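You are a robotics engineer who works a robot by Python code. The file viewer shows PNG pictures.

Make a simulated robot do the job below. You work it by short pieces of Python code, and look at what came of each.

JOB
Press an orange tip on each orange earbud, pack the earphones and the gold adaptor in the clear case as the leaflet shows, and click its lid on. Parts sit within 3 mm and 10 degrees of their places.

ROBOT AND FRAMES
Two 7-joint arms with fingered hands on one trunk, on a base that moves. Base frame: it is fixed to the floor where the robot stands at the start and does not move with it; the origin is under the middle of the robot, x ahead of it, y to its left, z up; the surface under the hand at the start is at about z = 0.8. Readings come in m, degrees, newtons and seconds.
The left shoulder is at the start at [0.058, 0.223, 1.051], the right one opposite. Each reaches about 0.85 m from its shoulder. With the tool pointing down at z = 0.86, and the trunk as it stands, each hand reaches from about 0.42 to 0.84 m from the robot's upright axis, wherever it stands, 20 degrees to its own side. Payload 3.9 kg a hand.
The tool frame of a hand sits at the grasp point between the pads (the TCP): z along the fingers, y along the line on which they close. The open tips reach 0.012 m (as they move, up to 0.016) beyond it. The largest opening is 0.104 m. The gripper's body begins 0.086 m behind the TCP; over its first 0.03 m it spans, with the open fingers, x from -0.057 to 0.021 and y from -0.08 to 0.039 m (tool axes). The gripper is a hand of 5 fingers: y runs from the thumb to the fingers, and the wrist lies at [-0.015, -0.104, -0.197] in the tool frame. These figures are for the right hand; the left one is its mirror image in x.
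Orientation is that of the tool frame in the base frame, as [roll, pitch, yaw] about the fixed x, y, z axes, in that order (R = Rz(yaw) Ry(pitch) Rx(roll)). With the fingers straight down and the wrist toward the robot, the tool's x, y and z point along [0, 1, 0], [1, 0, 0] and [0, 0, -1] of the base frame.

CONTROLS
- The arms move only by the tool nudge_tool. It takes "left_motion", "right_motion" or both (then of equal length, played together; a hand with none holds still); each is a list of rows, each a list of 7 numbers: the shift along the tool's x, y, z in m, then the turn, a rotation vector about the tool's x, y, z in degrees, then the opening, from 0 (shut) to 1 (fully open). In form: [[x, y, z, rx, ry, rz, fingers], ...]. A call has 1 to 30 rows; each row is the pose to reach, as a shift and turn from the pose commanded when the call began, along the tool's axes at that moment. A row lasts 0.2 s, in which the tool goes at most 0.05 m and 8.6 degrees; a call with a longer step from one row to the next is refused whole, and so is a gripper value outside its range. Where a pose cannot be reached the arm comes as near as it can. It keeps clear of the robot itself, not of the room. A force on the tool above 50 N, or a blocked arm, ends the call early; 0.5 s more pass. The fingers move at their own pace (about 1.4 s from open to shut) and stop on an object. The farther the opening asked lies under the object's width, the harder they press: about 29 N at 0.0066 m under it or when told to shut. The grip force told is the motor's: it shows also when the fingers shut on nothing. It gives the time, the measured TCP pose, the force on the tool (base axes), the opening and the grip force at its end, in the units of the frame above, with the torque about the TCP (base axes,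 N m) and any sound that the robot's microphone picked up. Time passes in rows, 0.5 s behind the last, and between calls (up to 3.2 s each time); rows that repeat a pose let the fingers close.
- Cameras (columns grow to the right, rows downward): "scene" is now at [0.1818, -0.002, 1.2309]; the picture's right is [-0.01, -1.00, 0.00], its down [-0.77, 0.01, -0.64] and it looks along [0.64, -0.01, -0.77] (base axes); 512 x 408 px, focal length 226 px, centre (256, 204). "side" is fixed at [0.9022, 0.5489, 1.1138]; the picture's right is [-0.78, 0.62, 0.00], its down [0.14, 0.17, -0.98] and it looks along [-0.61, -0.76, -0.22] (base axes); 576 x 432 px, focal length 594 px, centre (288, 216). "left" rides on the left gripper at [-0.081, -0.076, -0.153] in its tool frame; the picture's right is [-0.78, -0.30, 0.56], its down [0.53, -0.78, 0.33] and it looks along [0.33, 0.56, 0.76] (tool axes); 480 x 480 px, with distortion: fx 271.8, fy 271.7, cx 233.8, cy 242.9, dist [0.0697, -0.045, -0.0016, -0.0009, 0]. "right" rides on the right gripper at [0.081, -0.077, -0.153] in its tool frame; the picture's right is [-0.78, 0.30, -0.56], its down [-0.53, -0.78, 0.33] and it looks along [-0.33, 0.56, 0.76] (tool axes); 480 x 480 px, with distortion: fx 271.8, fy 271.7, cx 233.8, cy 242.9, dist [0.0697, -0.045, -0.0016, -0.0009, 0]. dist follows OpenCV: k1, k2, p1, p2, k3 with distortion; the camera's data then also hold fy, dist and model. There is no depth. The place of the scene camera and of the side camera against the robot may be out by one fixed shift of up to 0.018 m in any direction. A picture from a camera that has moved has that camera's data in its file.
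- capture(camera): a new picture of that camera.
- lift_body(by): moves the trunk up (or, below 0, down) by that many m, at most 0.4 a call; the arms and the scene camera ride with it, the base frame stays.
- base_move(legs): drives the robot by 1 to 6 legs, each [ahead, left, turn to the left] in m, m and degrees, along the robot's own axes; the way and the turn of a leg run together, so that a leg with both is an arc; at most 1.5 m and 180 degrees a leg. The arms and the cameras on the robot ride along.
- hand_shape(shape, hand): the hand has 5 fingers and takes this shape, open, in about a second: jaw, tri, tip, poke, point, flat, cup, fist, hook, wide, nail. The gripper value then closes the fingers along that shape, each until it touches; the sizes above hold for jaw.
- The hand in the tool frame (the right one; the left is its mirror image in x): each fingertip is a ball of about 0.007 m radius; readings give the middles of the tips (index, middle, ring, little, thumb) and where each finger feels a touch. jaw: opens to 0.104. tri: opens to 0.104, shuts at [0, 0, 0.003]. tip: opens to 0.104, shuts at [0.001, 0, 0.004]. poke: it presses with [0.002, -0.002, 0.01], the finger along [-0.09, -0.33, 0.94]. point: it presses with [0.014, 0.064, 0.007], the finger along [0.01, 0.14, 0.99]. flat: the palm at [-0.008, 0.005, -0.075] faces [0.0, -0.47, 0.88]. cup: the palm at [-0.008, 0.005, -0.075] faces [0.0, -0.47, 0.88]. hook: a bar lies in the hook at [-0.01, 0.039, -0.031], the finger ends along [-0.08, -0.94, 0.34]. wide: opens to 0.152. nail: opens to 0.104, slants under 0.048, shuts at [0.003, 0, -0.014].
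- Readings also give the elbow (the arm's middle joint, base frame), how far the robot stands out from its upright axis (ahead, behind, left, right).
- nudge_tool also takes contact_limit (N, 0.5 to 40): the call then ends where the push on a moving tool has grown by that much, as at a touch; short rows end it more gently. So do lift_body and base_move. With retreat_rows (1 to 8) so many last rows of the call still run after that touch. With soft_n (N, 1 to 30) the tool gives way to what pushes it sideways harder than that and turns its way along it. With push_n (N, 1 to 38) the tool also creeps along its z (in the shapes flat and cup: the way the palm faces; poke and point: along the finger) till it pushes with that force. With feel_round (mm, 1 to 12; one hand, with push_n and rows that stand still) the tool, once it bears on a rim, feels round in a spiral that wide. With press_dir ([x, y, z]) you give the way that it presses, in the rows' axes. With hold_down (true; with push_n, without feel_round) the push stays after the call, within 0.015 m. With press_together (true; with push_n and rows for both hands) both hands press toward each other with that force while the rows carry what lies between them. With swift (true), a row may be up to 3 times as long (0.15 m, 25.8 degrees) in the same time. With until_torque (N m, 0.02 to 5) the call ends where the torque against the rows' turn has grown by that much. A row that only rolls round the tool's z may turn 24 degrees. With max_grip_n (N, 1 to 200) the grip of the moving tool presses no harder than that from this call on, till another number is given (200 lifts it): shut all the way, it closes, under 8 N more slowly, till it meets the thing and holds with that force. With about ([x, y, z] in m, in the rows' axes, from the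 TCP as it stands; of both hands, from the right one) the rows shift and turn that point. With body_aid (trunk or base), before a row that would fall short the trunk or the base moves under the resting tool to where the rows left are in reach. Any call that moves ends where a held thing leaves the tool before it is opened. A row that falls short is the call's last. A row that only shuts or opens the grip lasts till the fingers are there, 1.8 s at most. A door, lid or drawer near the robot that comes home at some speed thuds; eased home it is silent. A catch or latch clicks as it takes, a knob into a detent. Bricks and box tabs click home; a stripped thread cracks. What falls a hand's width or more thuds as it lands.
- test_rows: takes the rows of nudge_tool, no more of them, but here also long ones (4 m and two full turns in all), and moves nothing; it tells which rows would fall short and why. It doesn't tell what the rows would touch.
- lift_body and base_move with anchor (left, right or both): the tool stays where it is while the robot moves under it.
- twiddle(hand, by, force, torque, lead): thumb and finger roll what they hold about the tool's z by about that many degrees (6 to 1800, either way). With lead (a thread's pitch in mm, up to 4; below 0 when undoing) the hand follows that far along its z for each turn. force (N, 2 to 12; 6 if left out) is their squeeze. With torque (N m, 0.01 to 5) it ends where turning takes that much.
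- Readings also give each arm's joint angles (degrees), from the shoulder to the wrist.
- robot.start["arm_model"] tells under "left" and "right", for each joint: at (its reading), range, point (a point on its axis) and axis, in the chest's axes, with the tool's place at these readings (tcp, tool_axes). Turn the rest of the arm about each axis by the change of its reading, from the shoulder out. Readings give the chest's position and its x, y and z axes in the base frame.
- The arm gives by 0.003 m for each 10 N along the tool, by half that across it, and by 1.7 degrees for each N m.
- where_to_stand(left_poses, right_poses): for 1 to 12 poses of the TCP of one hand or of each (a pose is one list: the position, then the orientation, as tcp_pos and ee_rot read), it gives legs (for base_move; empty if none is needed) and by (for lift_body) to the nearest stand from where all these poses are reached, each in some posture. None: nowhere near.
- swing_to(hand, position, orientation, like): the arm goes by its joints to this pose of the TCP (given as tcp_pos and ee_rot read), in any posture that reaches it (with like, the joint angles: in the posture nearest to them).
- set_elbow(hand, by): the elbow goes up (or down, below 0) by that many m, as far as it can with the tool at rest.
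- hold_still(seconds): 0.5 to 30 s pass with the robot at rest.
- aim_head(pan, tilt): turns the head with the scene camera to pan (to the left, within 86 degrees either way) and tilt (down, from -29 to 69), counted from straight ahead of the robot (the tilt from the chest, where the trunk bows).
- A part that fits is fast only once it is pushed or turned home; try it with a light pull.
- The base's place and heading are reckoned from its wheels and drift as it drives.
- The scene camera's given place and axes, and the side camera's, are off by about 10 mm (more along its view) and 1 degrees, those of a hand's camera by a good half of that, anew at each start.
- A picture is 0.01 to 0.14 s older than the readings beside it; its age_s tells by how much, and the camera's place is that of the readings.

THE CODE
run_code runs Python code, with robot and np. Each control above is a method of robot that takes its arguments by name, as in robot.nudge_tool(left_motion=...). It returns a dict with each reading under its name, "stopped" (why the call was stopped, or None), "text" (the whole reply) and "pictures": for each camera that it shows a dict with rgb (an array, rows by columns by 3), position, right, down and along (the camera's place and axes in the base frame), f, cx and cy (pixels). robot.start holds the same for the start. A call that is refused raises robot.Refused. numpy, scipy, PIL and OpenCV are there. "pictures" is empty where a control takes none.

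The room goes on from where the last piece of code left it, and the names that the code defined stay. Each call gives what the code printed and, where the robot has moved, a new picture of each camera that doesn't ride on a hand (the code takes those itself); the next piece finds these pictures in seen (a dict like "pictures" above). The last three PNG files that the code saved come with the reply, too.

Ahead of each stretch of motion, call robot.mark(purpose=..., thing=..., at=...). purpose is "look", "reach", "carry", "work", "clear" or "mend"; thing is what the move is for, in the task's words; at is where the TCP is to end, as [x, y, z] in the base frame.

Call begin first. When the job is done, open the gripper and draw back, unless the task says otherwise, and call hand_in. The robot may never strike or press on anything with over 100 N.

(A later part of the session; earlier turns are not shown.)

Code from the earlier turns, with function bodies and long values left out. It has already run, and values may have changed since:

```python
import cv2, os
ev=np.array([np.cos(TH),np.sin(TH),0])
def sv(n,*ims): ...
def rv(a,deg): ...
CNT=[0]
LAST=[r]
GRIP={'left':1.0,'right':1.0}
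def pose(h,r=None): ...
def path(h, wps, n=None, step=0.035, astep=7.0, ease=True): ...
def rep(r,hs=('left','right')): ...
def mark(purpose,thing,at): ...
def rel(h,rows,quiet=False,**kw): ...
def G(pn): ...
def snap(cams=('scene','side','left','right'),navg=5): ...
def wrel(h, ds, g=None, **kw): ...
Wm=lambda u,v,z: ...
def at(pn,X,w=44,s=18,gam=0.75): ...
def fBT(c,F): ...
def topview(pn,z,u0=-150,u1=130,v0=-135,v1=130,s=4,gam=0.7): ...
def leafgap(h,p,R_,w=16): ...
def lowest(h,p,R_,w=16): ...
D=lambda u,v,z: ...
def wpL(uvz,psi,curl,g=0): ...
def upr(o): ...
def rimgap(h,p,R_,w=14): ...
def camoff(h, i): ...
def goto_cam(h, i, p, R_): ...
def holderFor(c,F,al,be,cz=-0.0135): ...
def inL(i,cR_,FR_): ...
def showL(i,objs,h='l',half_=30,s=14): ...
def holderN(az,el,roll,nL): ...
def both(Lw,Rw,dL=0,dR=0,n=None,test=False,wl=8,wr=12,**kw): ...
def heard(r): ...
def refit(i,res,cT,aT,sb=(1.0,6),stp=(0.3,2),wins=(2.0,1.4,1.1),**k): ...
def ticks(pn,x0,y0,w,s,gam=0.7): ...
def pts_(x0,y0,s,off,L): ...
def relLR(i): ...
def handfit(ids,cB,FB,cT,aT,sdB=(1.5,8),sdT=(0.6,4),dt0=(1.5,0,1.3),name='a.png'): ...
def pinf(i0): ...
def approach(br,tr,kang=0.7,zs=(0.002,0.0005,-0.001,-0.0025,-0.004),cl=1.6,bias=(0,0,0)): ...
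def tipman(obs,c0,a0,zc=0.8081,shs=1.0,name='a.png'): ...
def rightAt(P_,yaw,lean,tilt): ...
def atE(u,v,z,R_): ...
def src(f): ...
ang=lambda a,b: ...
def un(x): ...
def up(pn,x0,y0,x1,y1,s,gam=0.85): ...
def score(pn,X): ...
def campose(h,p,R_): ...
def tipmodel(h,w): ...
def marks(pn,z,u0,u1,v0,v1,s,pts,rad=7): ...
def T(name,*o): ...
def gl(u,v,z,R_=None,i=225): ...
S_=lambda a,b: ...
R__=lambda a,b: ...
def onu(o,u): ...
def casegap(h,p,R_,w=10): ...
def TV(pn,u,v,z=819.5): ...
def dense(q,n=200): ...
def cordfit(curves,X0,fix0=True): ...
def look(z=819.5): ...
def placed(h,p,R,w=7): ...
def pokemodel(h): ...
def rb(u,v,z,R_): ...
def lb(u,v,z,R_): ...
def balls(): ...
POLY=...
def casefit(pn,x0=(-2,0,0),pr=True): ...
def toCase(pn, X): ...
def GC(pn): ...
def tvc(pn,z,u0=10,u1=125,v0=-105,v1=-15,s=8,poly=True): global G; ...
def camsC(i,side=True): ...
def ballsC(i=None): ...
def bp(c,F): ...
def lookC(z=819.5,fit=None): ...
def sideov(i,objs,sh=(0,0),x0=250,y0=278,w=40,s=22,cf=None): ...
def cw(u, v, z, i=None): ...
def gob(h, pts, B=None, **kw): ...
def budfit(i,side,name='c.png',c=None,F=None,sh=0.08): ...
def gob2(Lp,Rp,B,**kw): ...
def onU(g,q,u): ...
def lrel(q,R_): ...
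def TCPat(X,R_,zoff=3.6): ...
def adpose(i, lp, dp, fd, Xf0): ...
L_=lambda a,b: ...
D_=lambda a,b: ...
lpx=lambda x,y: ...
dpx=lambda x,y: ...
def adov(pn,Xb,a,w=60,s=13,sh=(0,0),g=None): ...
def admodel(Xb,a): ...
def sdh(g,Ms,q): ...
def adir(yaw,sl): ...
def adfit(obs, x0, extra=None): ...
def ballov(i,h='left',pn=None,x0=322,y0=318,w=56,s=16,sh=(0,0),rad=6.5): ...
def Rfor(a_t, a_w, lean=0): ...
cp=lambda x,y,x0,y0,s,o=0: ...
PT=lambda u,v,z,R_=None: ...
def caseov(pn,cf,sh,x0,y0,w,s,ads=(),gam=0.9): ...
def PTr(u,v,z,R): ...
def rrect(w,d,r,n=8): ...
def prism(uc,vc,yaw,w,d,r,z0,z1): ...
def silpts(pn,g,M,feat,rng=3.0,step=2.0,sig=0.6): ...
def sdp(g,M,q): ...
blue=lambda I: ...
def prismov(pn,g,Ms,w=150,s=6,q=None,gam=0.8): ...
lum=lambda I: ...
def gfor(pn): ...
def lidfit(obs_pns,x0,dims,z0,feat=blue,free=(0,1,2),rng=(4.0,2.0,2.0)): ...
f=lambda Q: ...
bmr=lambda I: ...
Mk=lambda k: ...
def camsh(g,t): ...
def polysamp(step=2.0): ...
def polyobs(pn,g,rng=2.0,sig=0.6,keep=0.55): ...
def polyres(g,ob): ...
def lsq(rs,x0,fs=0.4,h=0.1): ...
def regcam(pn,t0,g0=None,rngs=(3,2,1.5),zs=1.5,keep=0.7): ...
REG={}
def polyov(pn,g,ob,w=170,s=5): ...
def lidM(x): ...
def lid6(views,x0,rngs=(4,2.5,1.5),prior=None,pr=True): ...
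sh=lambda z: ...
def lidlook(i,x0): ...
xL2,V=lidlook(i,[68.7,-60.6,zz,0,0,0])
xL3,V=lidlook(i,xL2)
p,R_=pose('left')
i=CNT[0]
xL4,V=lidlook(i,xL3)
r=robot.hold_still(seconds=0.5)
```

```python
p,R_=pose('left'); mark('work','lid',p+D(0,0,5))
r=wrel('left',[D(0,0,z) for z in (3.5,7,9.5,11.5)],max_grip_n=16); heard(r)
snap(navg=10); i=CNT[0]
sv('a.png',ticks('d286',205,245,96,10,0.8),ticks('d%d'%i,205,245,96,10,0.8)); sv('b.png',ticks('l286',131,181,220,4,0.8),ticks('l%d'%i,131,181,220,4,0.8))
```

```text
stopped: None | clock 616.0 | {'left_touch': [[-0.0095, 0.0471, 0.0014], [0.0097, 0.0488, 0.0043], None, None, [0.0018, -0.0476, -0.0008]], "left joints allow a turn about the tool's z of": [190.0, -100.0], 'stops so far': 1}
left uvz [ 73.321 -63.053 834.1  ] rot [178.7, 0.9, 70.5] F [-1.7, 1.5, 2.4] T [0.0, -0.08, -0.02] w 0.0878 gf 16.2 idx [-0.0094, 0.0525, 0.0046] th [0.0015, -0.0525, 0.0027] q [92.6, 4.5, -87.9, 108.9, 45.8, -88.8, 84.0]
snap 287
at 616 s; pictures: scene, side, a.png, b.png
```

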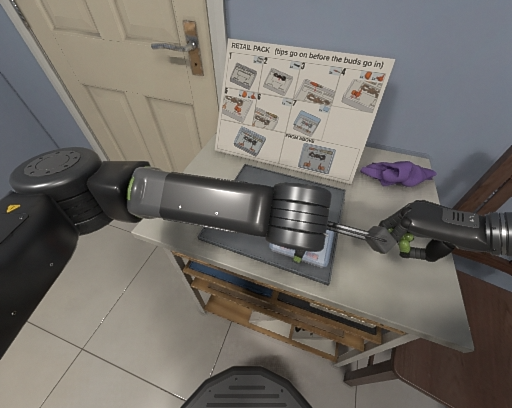

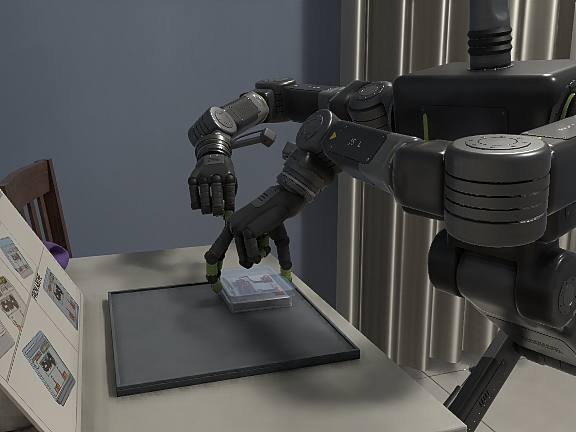

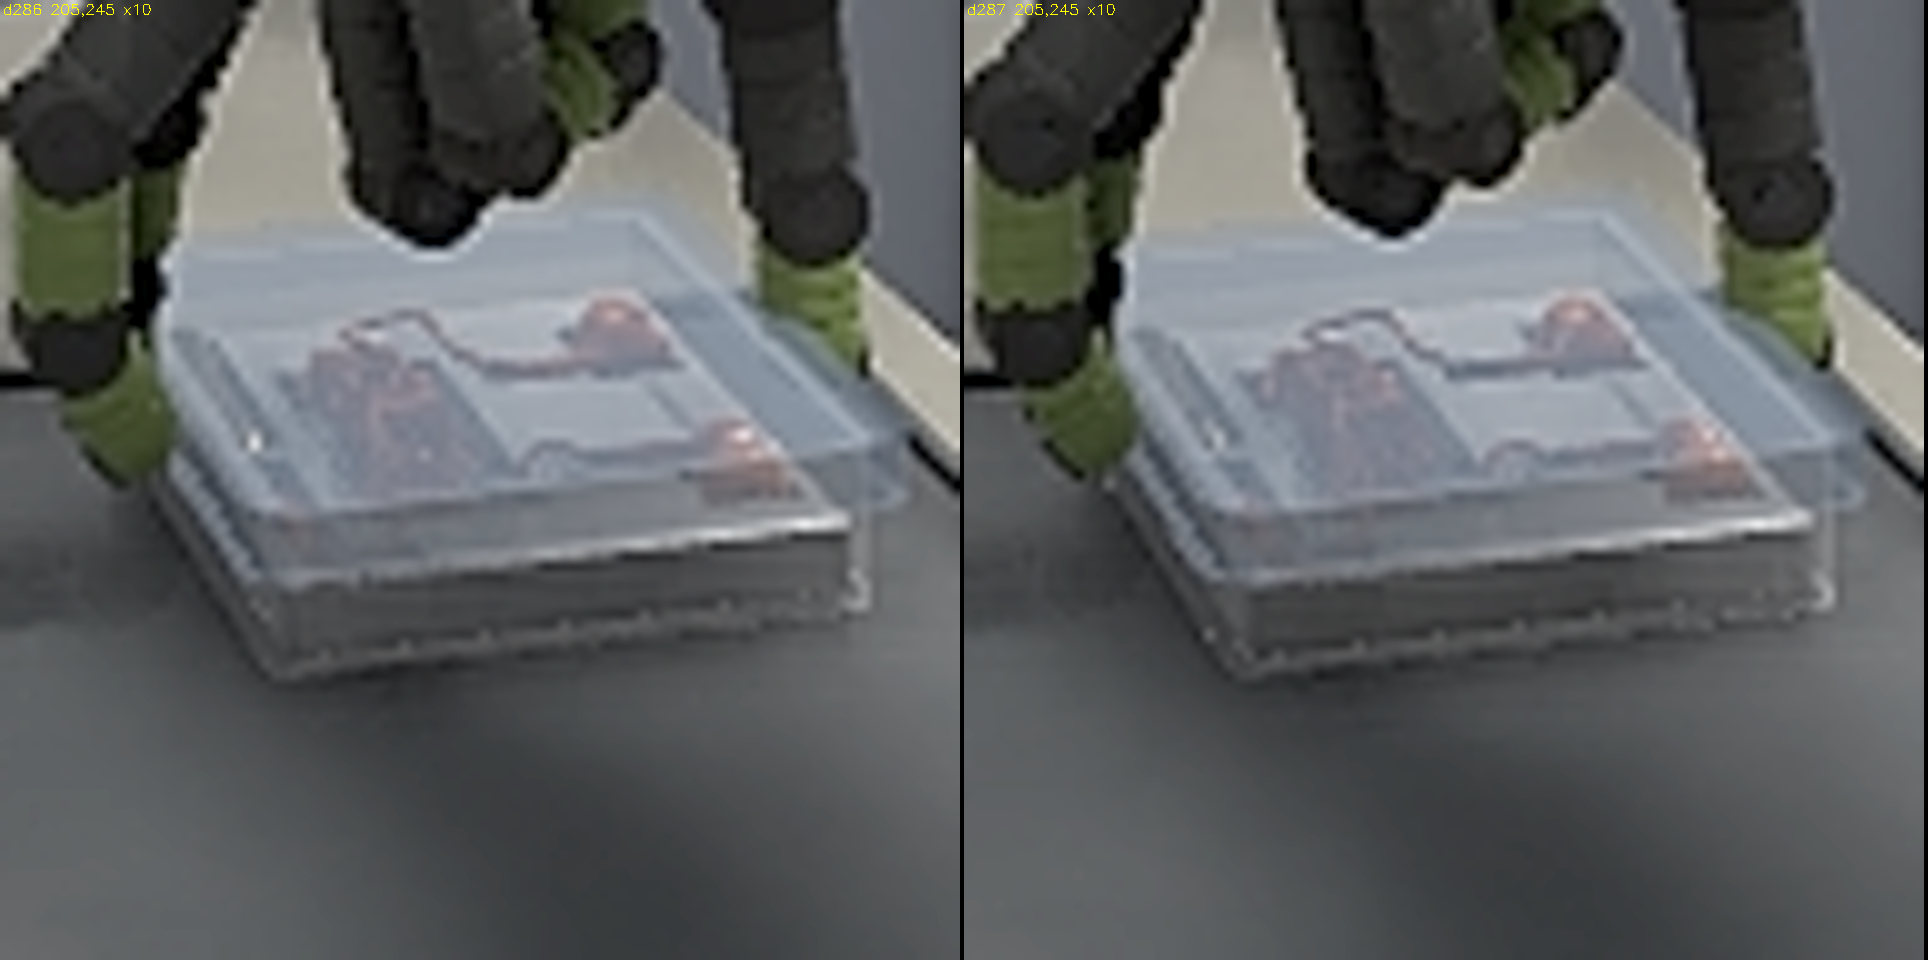

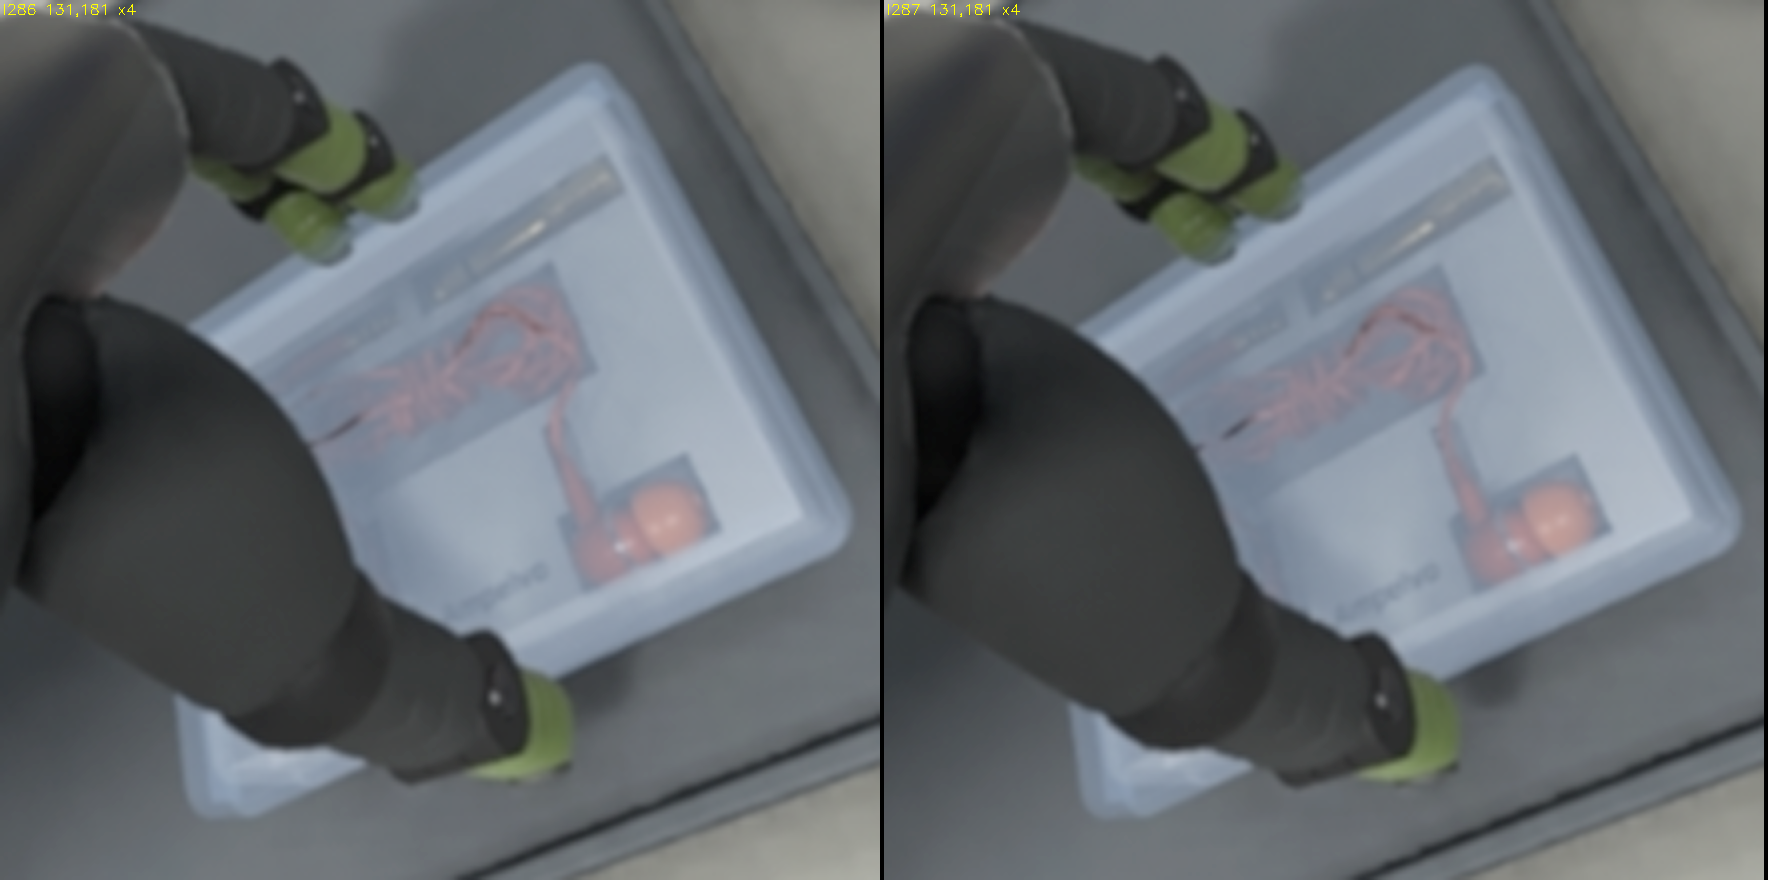

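```python
p,R_=pose('left'); mark('work','lid',p+D(0,0,4))
r=wrel('left',[D(0,0,z) for z in (2,4,5.5)]); heard(r)
snap(navg=10); i=CNT[0]
sv('a.png',ticks('d287',205,245,96,10,0.8),ticks('d%d'%i,205,245,96,10,0.8)); sv('b.png',ticks('l287',131,181,220,4,0.8),ticks('l%d'%i,131,181,220,4,0.8))
```

```text
stopped: None | clock 616.8 | {'left_touch': [[-0.0095, 0.0481, 0.0021], [0.0095, 0.0477, 0.0041], None, None, [0.001, -0.047, 0.0003]], "left joints allow a turn about the tool's z of": [190.0, -100.0], 'stops so far': 1}
left uvz [ 73.406 -64.411 837.5  ] rot [178.9, 0.9, 70.5] F [1.3, -0.3, -0.8] T [-0.01, 0.0, 0.03] w 0.0878 gf 15.6 idx [-0.0094, 0.0525, 0.0046] th [0.0015, -0.0525, 0.0027] q [92.8, 4.6, -87.3, 109.1, 46.4, -89.2, 83.8]
snap 288
at 617 s; pictures: scene, side, a.png, b.png
```

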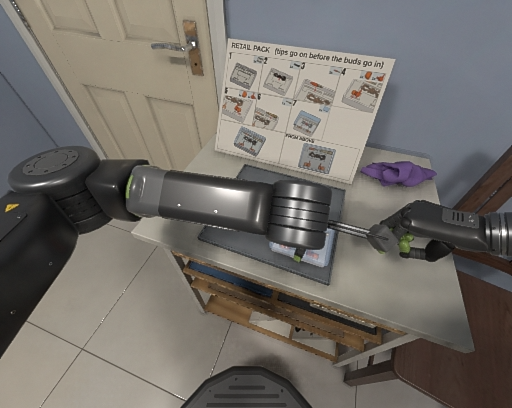

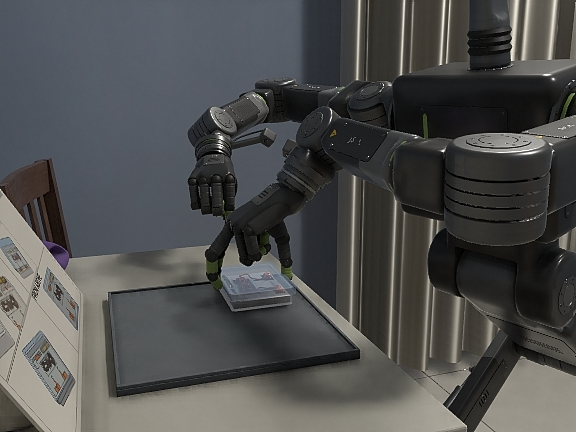

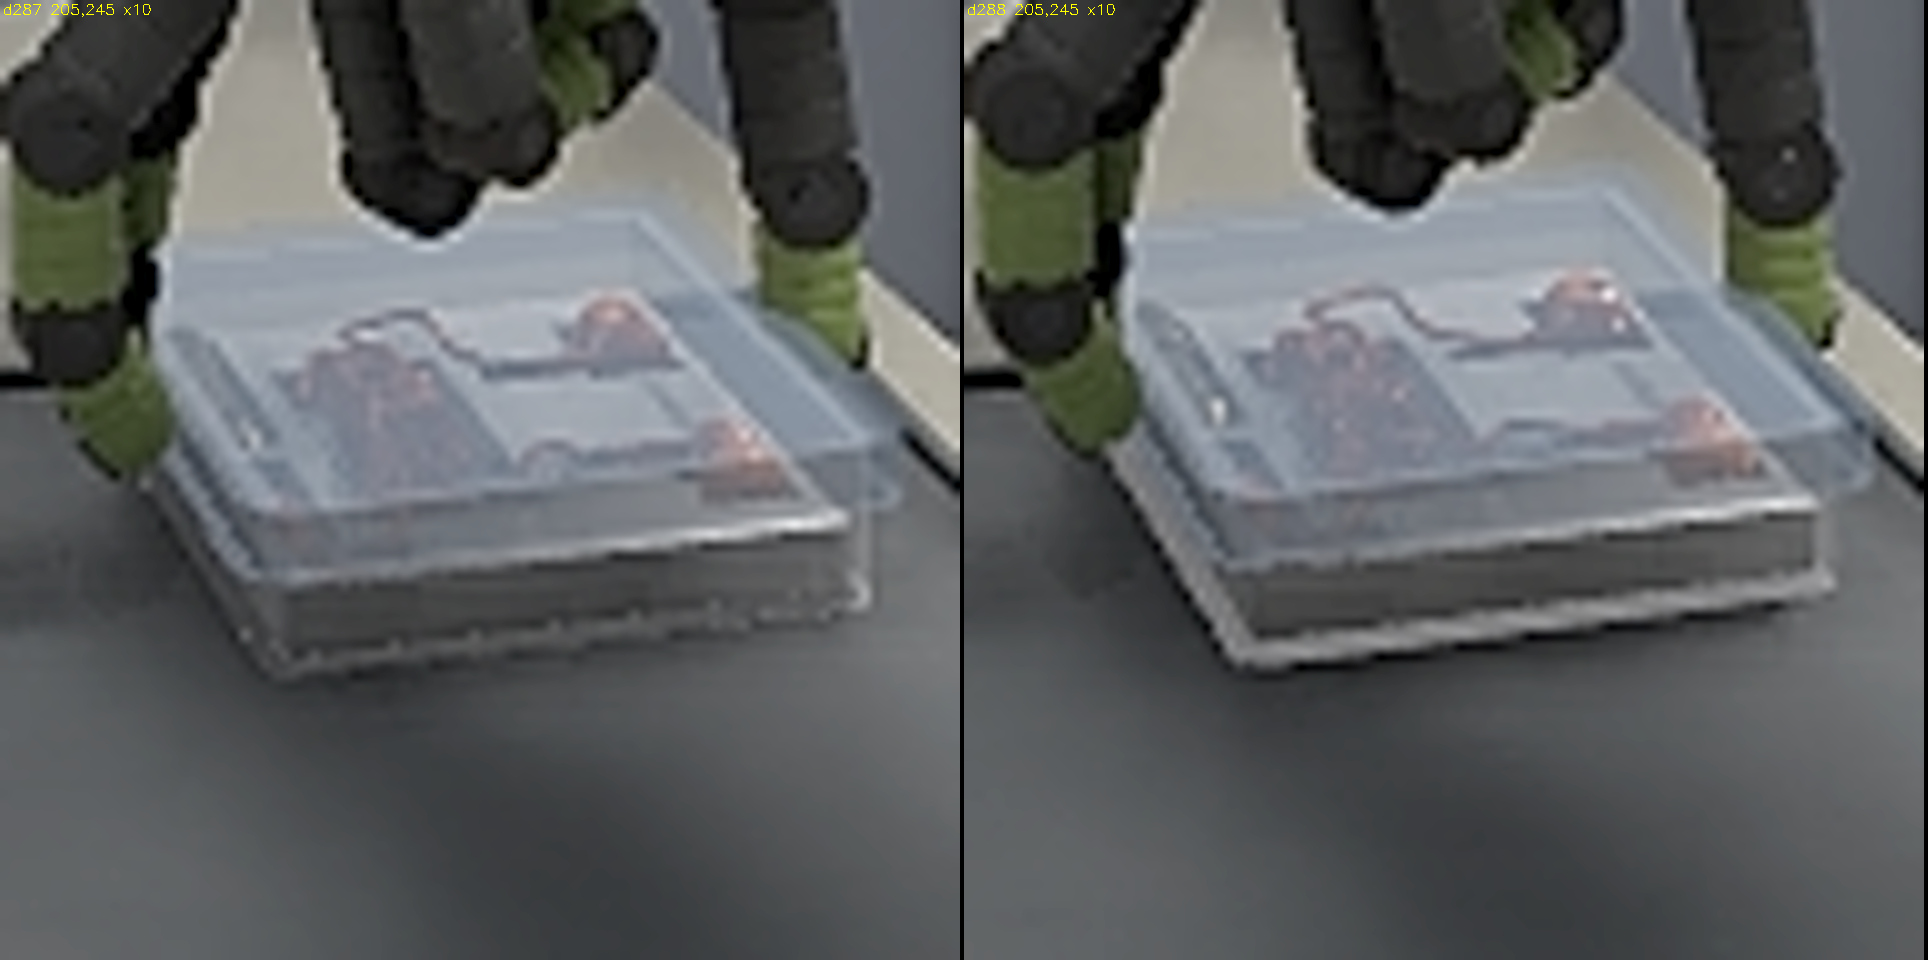

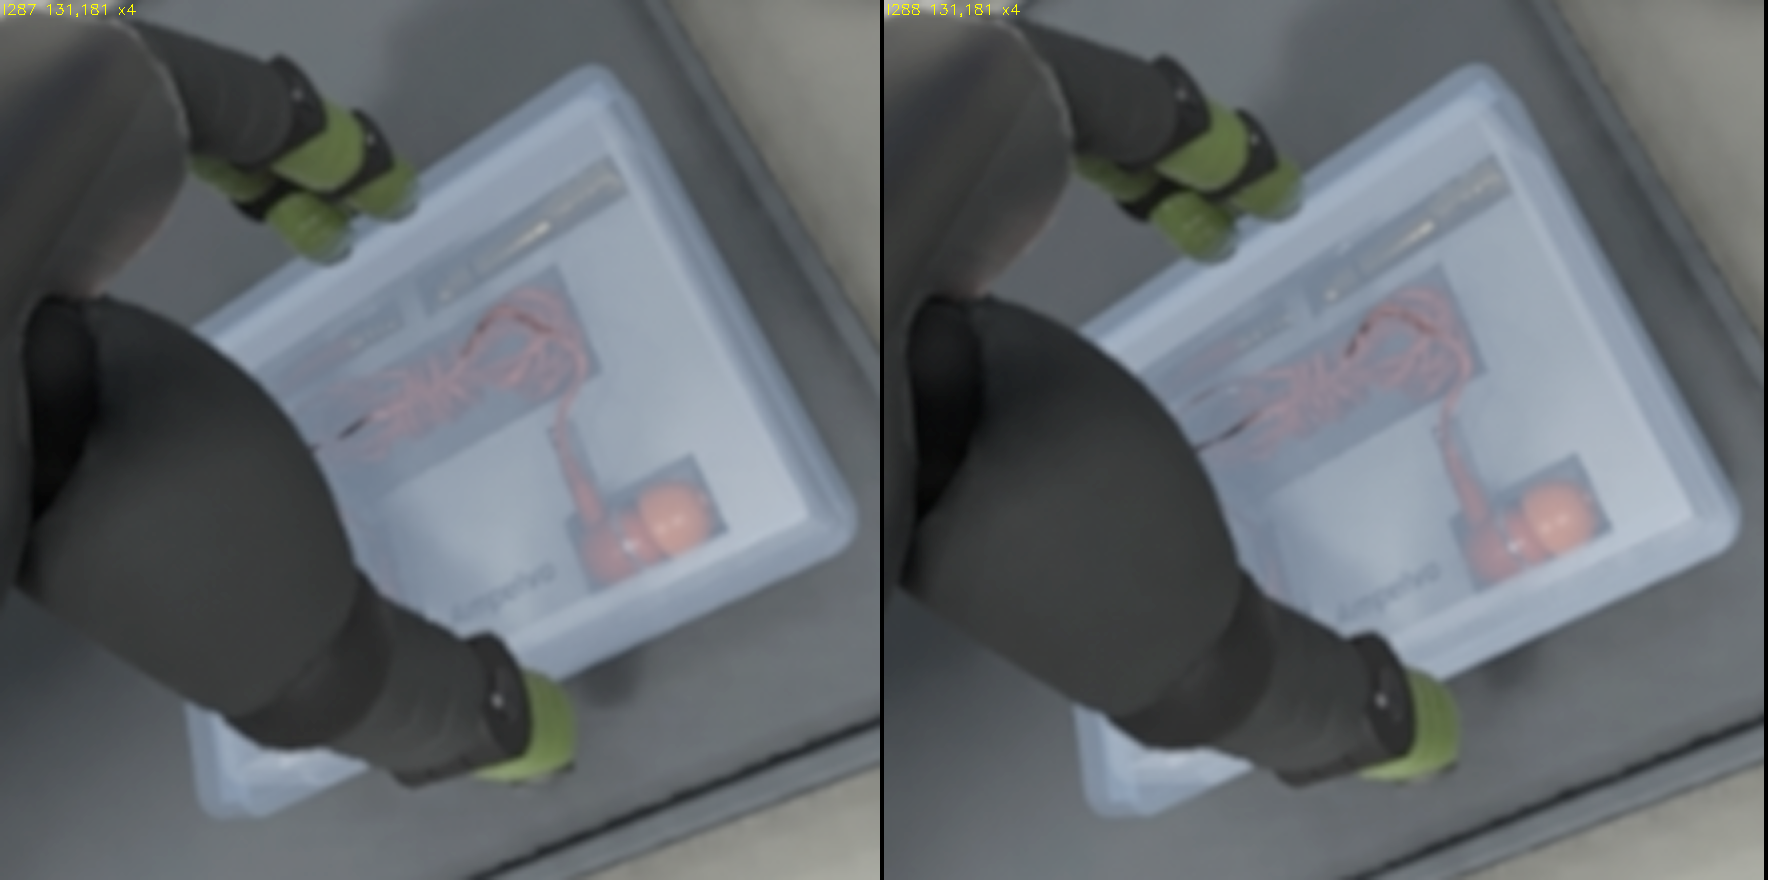

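```python
p,R_=pose('left'); mark('carry','clear case',p+D(0,0,-4))
r=wrel('left',[D(0,0,z) for z in (-2,-3.4,-4.2)]); heard(r)
p,R_=pose('left'); Re=rv(ev,-14)@R_; pe=Wm(-35,-65,912)
mark('clear','lid',pe)
GRIP['left']=1.0
rows=[[0,0,0,0,0,0,1.0]]*2+path('left',[(p+D(0,0,30),R_,1.0),(pe,Re,1.0)],9)
r=rel('left',rows); heard(r); print(r.get('left_touch'))
snap(navg=12); i=CNT[0]
sv('a.png',ticks('d%d'%i,205,245,96,10,0.8),ticks('s%d'%i,265,205,76,12,0.9)); sv('b.png',at('l%d'%i,Wm(71,-63,825),180,5),at('r%d'%i,Wm(71,-63,825),120,7))
```

```text
stopped: None | clock 617.7 | {'left_touch': [[-0.0091, 0.0478, 0.0022], [0.008, 0.0477, 0.0042], None, None, [0.0012, -0.0466, -0.0003]], "left joints allow a turn about the tool's z of": [190.0, -100.0], 'stops so far': 1}
left uvz [ 72.365 -64.484 834.2  ] rot [178.9, 0.9, 70.5] F [-0.8, 1.5, 0.0] T [0.01, -0.05, 0.03] w 0.0878 gf 15.9 idx [-0.0094, 0.0525, 0.0046] th [0.0015, -0.0525, 0.0027] q [92.5, 4.6, -87.7, 109.1, 45.9, -89.0, 83.9]
stopped: None | clock 625.1 | {"left joints allow a turn about the tool's z of": [210.0, -120.0], 'stops so far': 1}
left uvz [-33.934 -63.814 911.6  ] rot [179.1, 15.2, 70.5] F [-0.3, 0.6, 0.2] T [0.02, 0.01, 0.01] w 0.0952 gf 0.0 idx [-0.0098, 0.0593, 0.0029] th [0.0003, -0.0601, 0.0013] q [91.7, 29.3, -72.2, 117.9, 60.2, -78.4, 72.3]
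None
snap 289
at 626 s; pictures: scene, side, a.png, b.png
```

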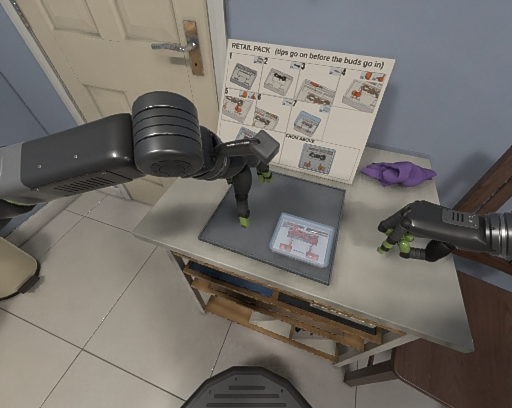

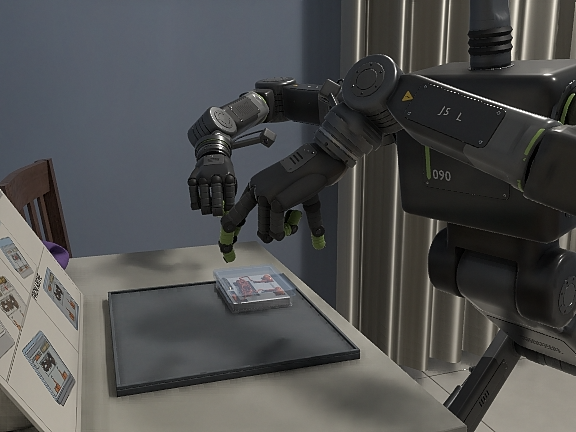

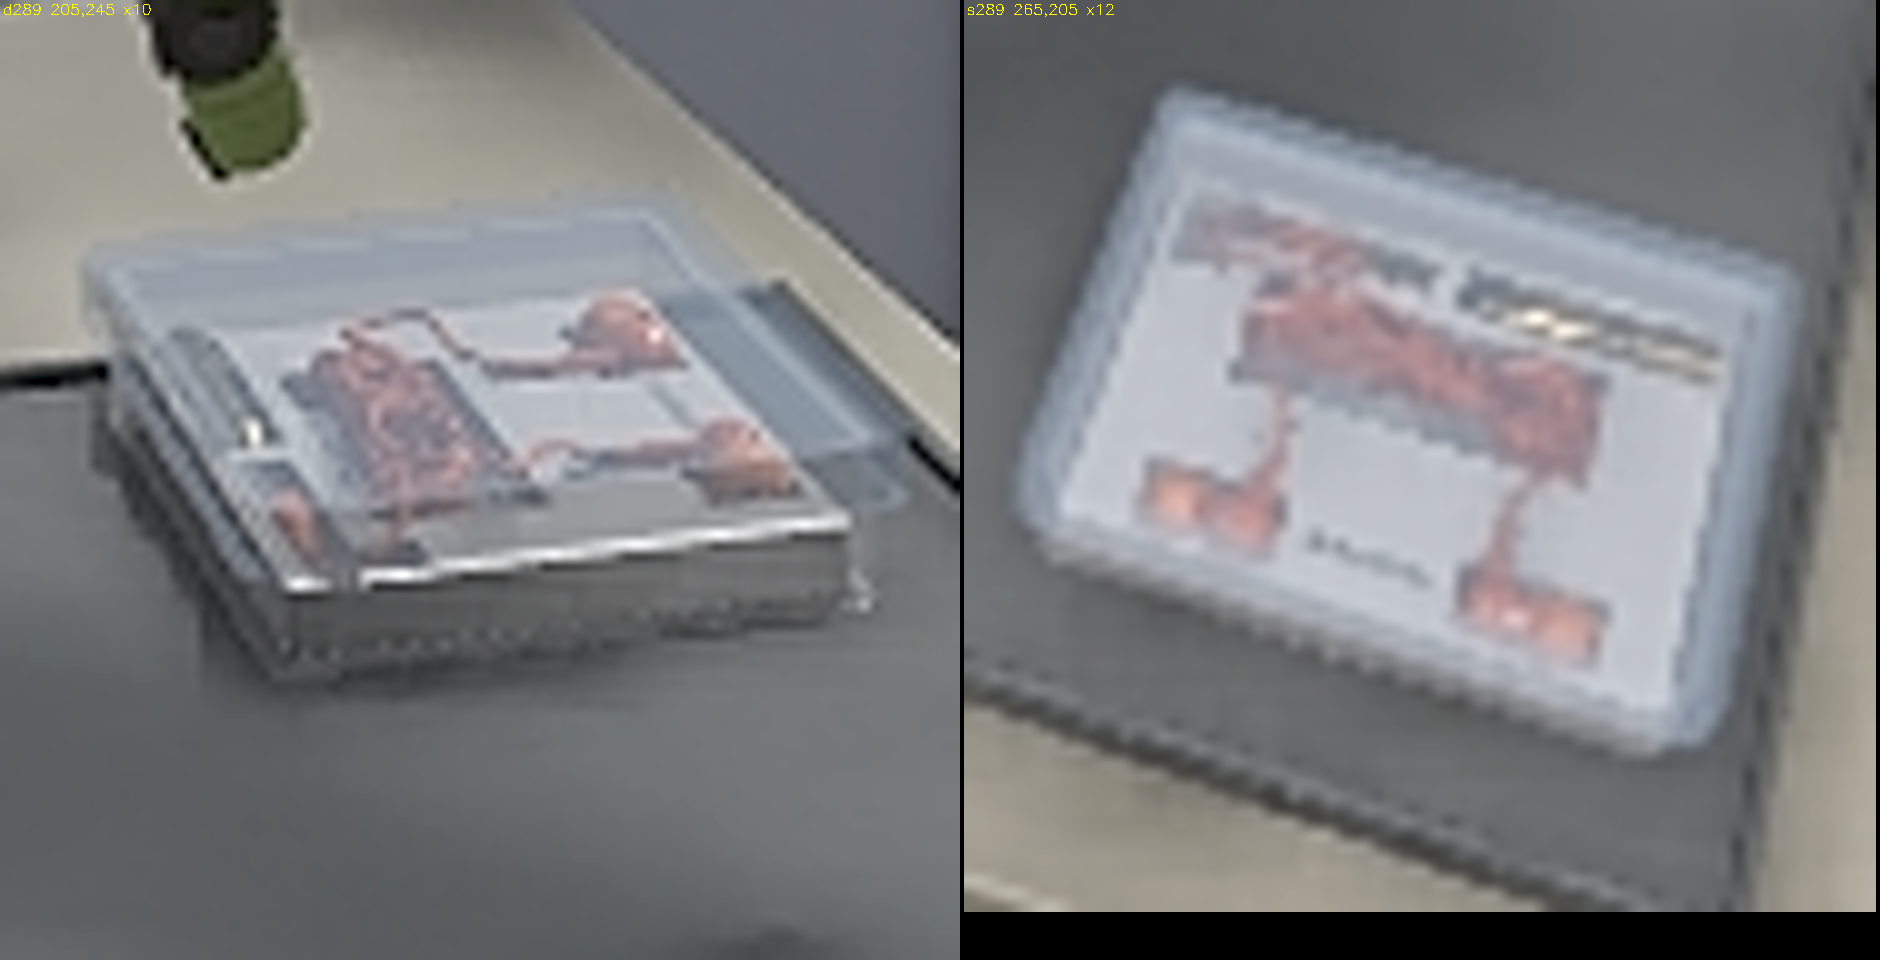

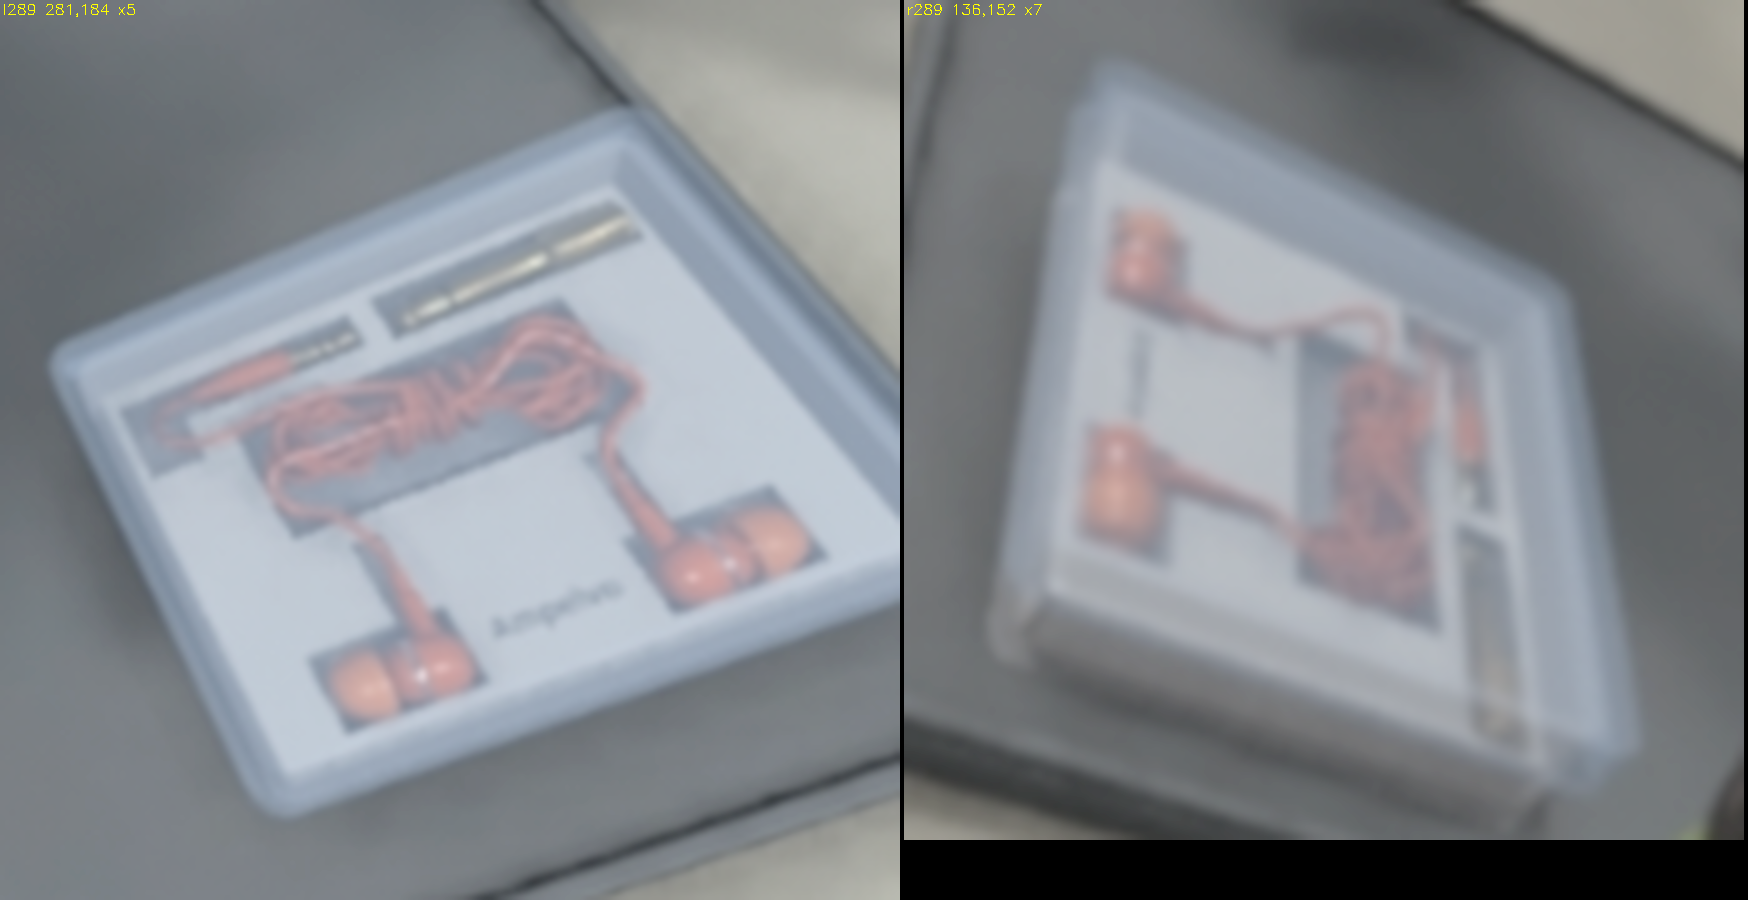

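```python
i=289
xF,V=lidlook(i,xL4)
def tvg(pn,g,z):
    global G
    G_=G; G=lambda k:g
    try: im=topview(pn,z,10,125,-105,-15,8)
    finally: G=G_
    for Q in POLY: cv2.polylines(im,[np.round(np.array([((u-10)*8,(-15-v)*8) for u,v in Q])).astype(np.int32)],True,(0,255,0),1)
    return im
a=tvg('l289',V[0][1],819.5); a=np.clip((a.astype(float)-120)*2.1,0,255).astype(np.uint8)
sv('c.png',a,tvg('l276',REG['l276'][0],819.5))
```

```text
l289 [-2.39  2.94 -2.36 -0.08] 132 0.11
r289 [-2.84  3.15 -1.05  0.01] 149 0.18
['l289', 'r289', 'd289'] [ 68.95 -60.08 823.51  -0.08   0.39  -0.1 ] 0.2 sd [0.04 0.04 0.06 0.06 0.06 0.11]
at 626 s; pictures: a.png, b.png, c.png
```

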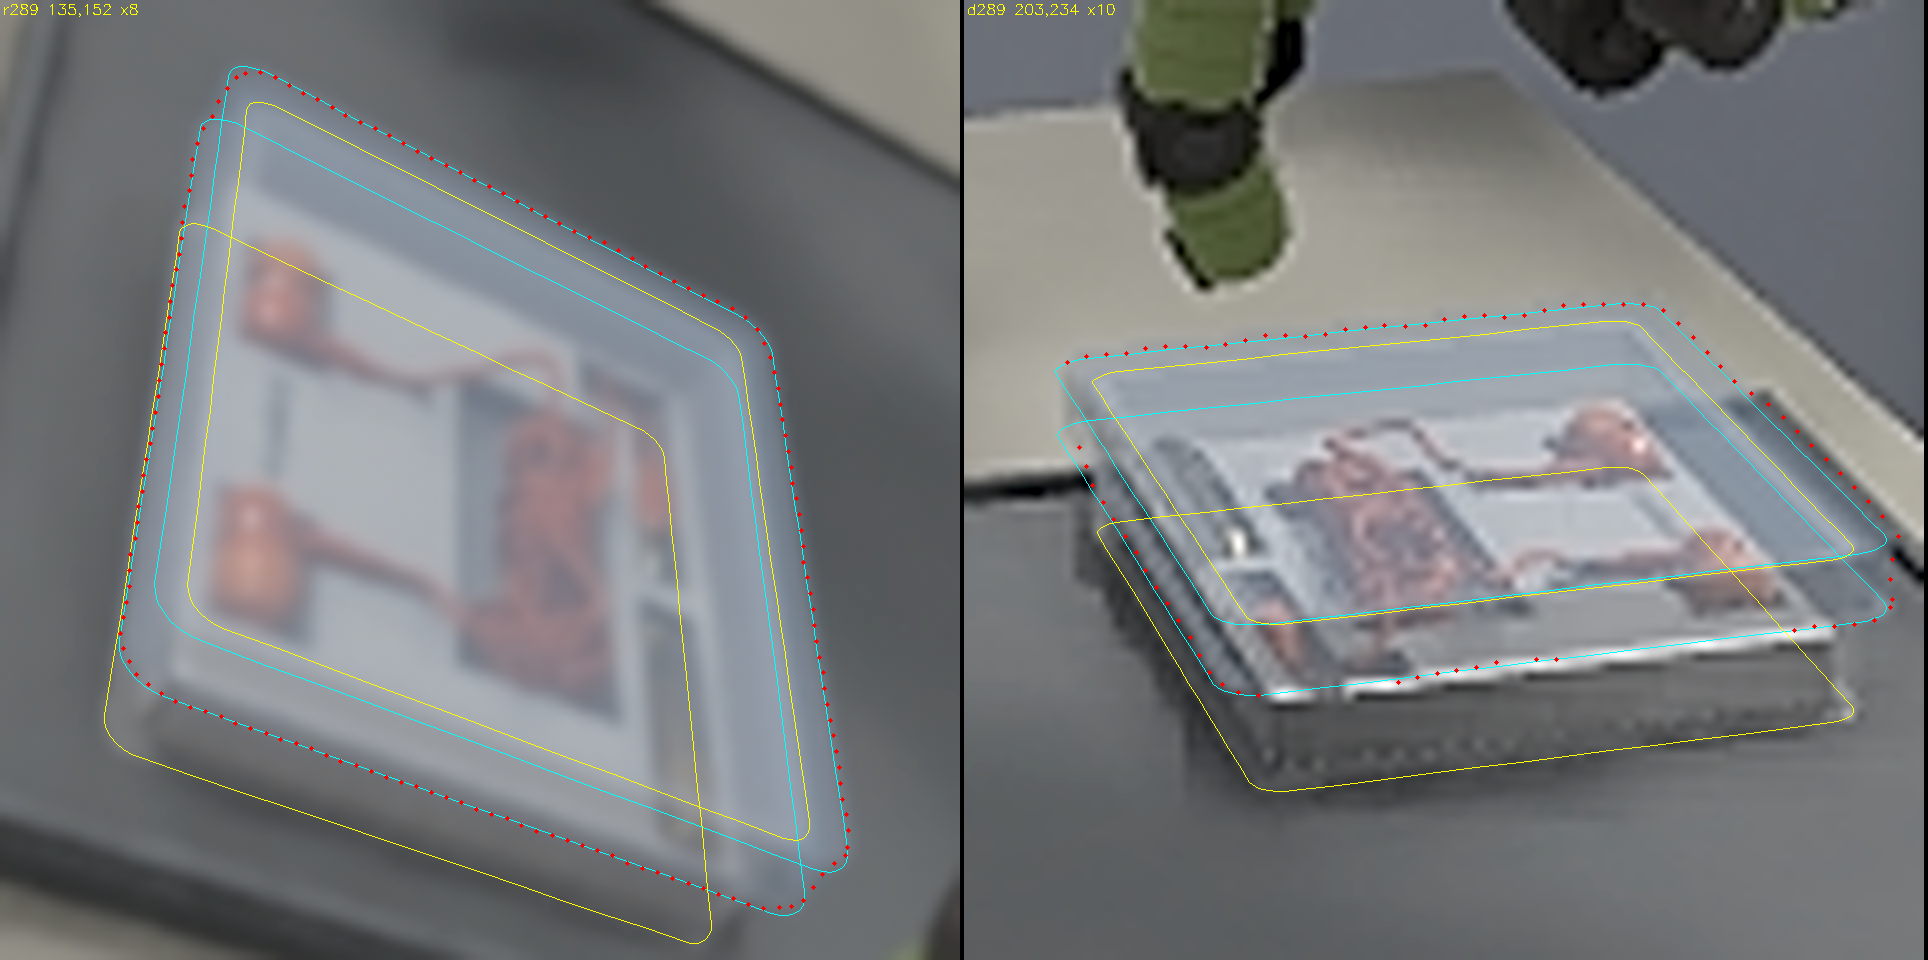

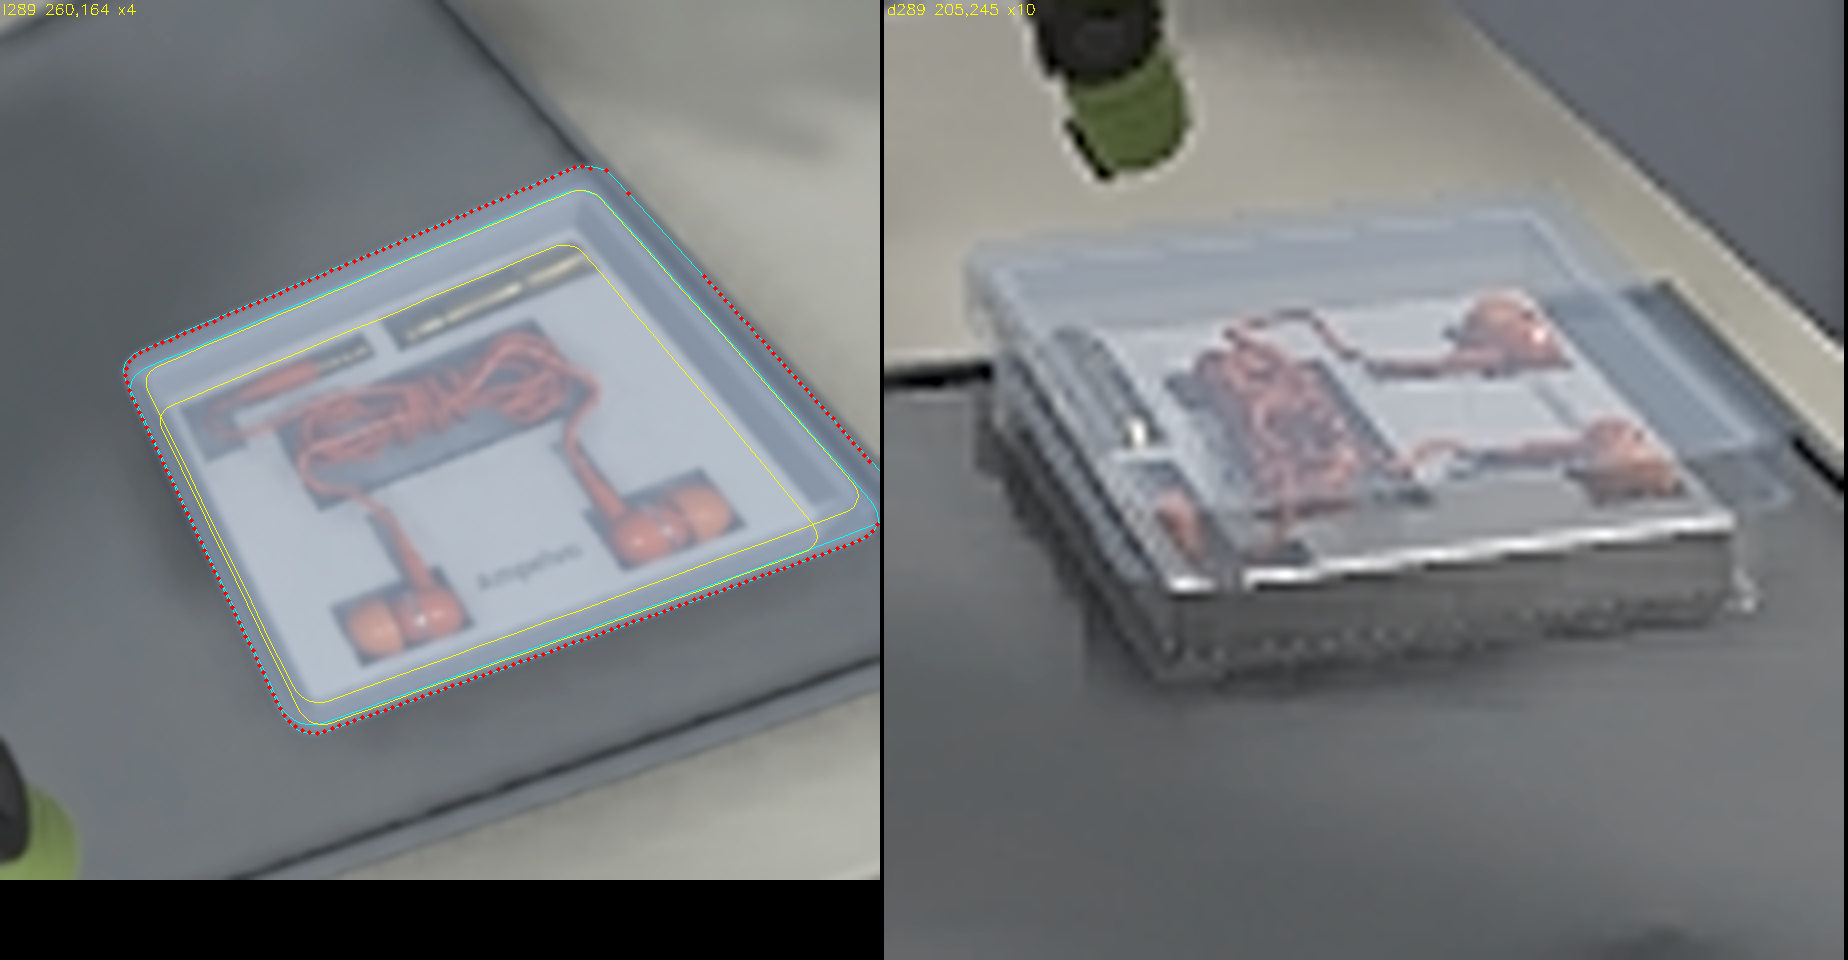

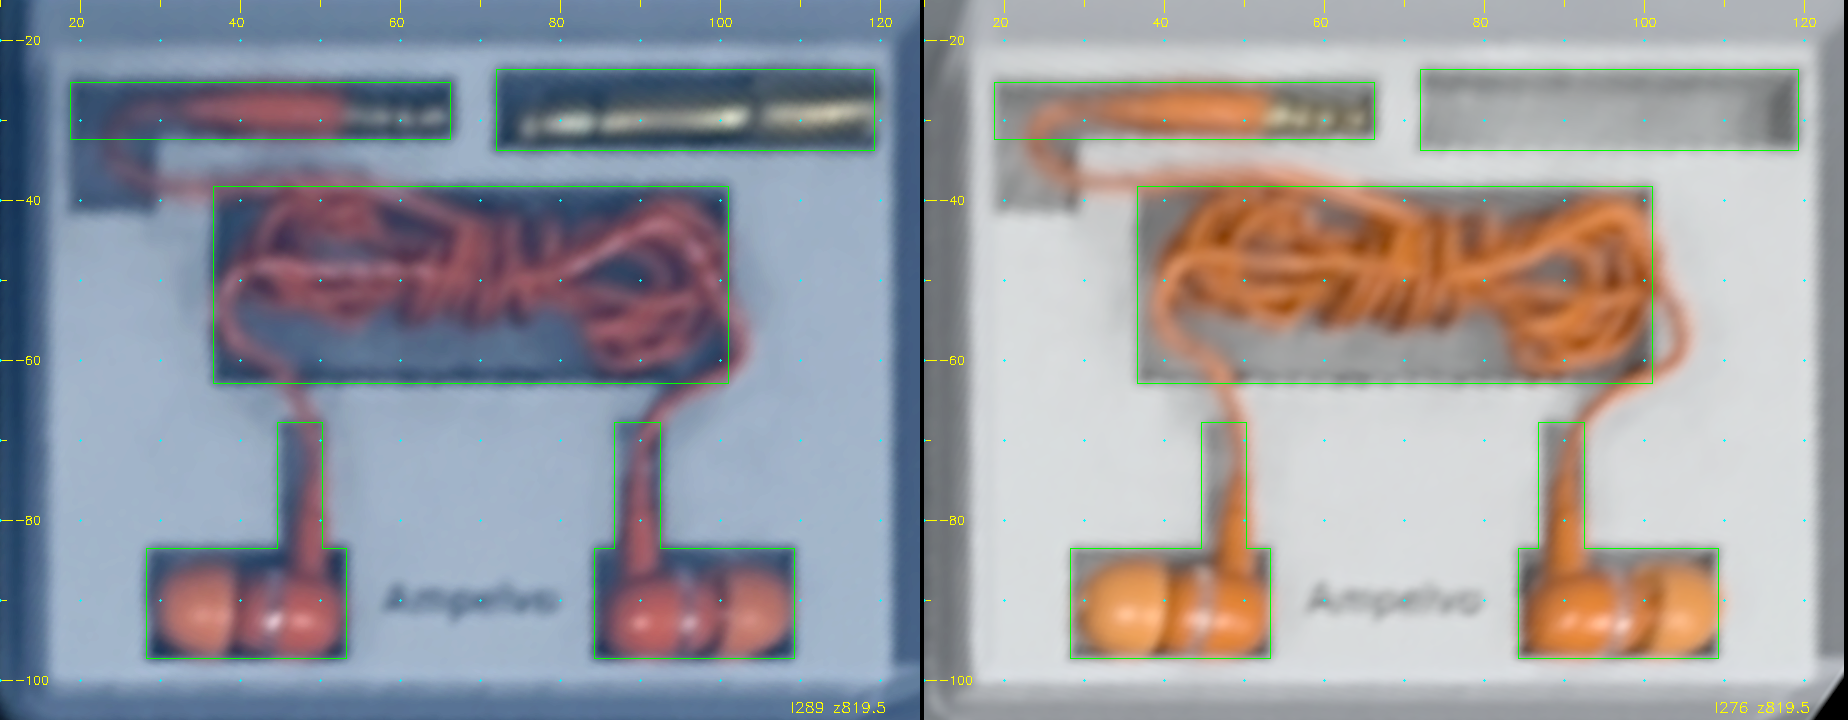

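Request:
hand_in()

```text
Handed in.
```

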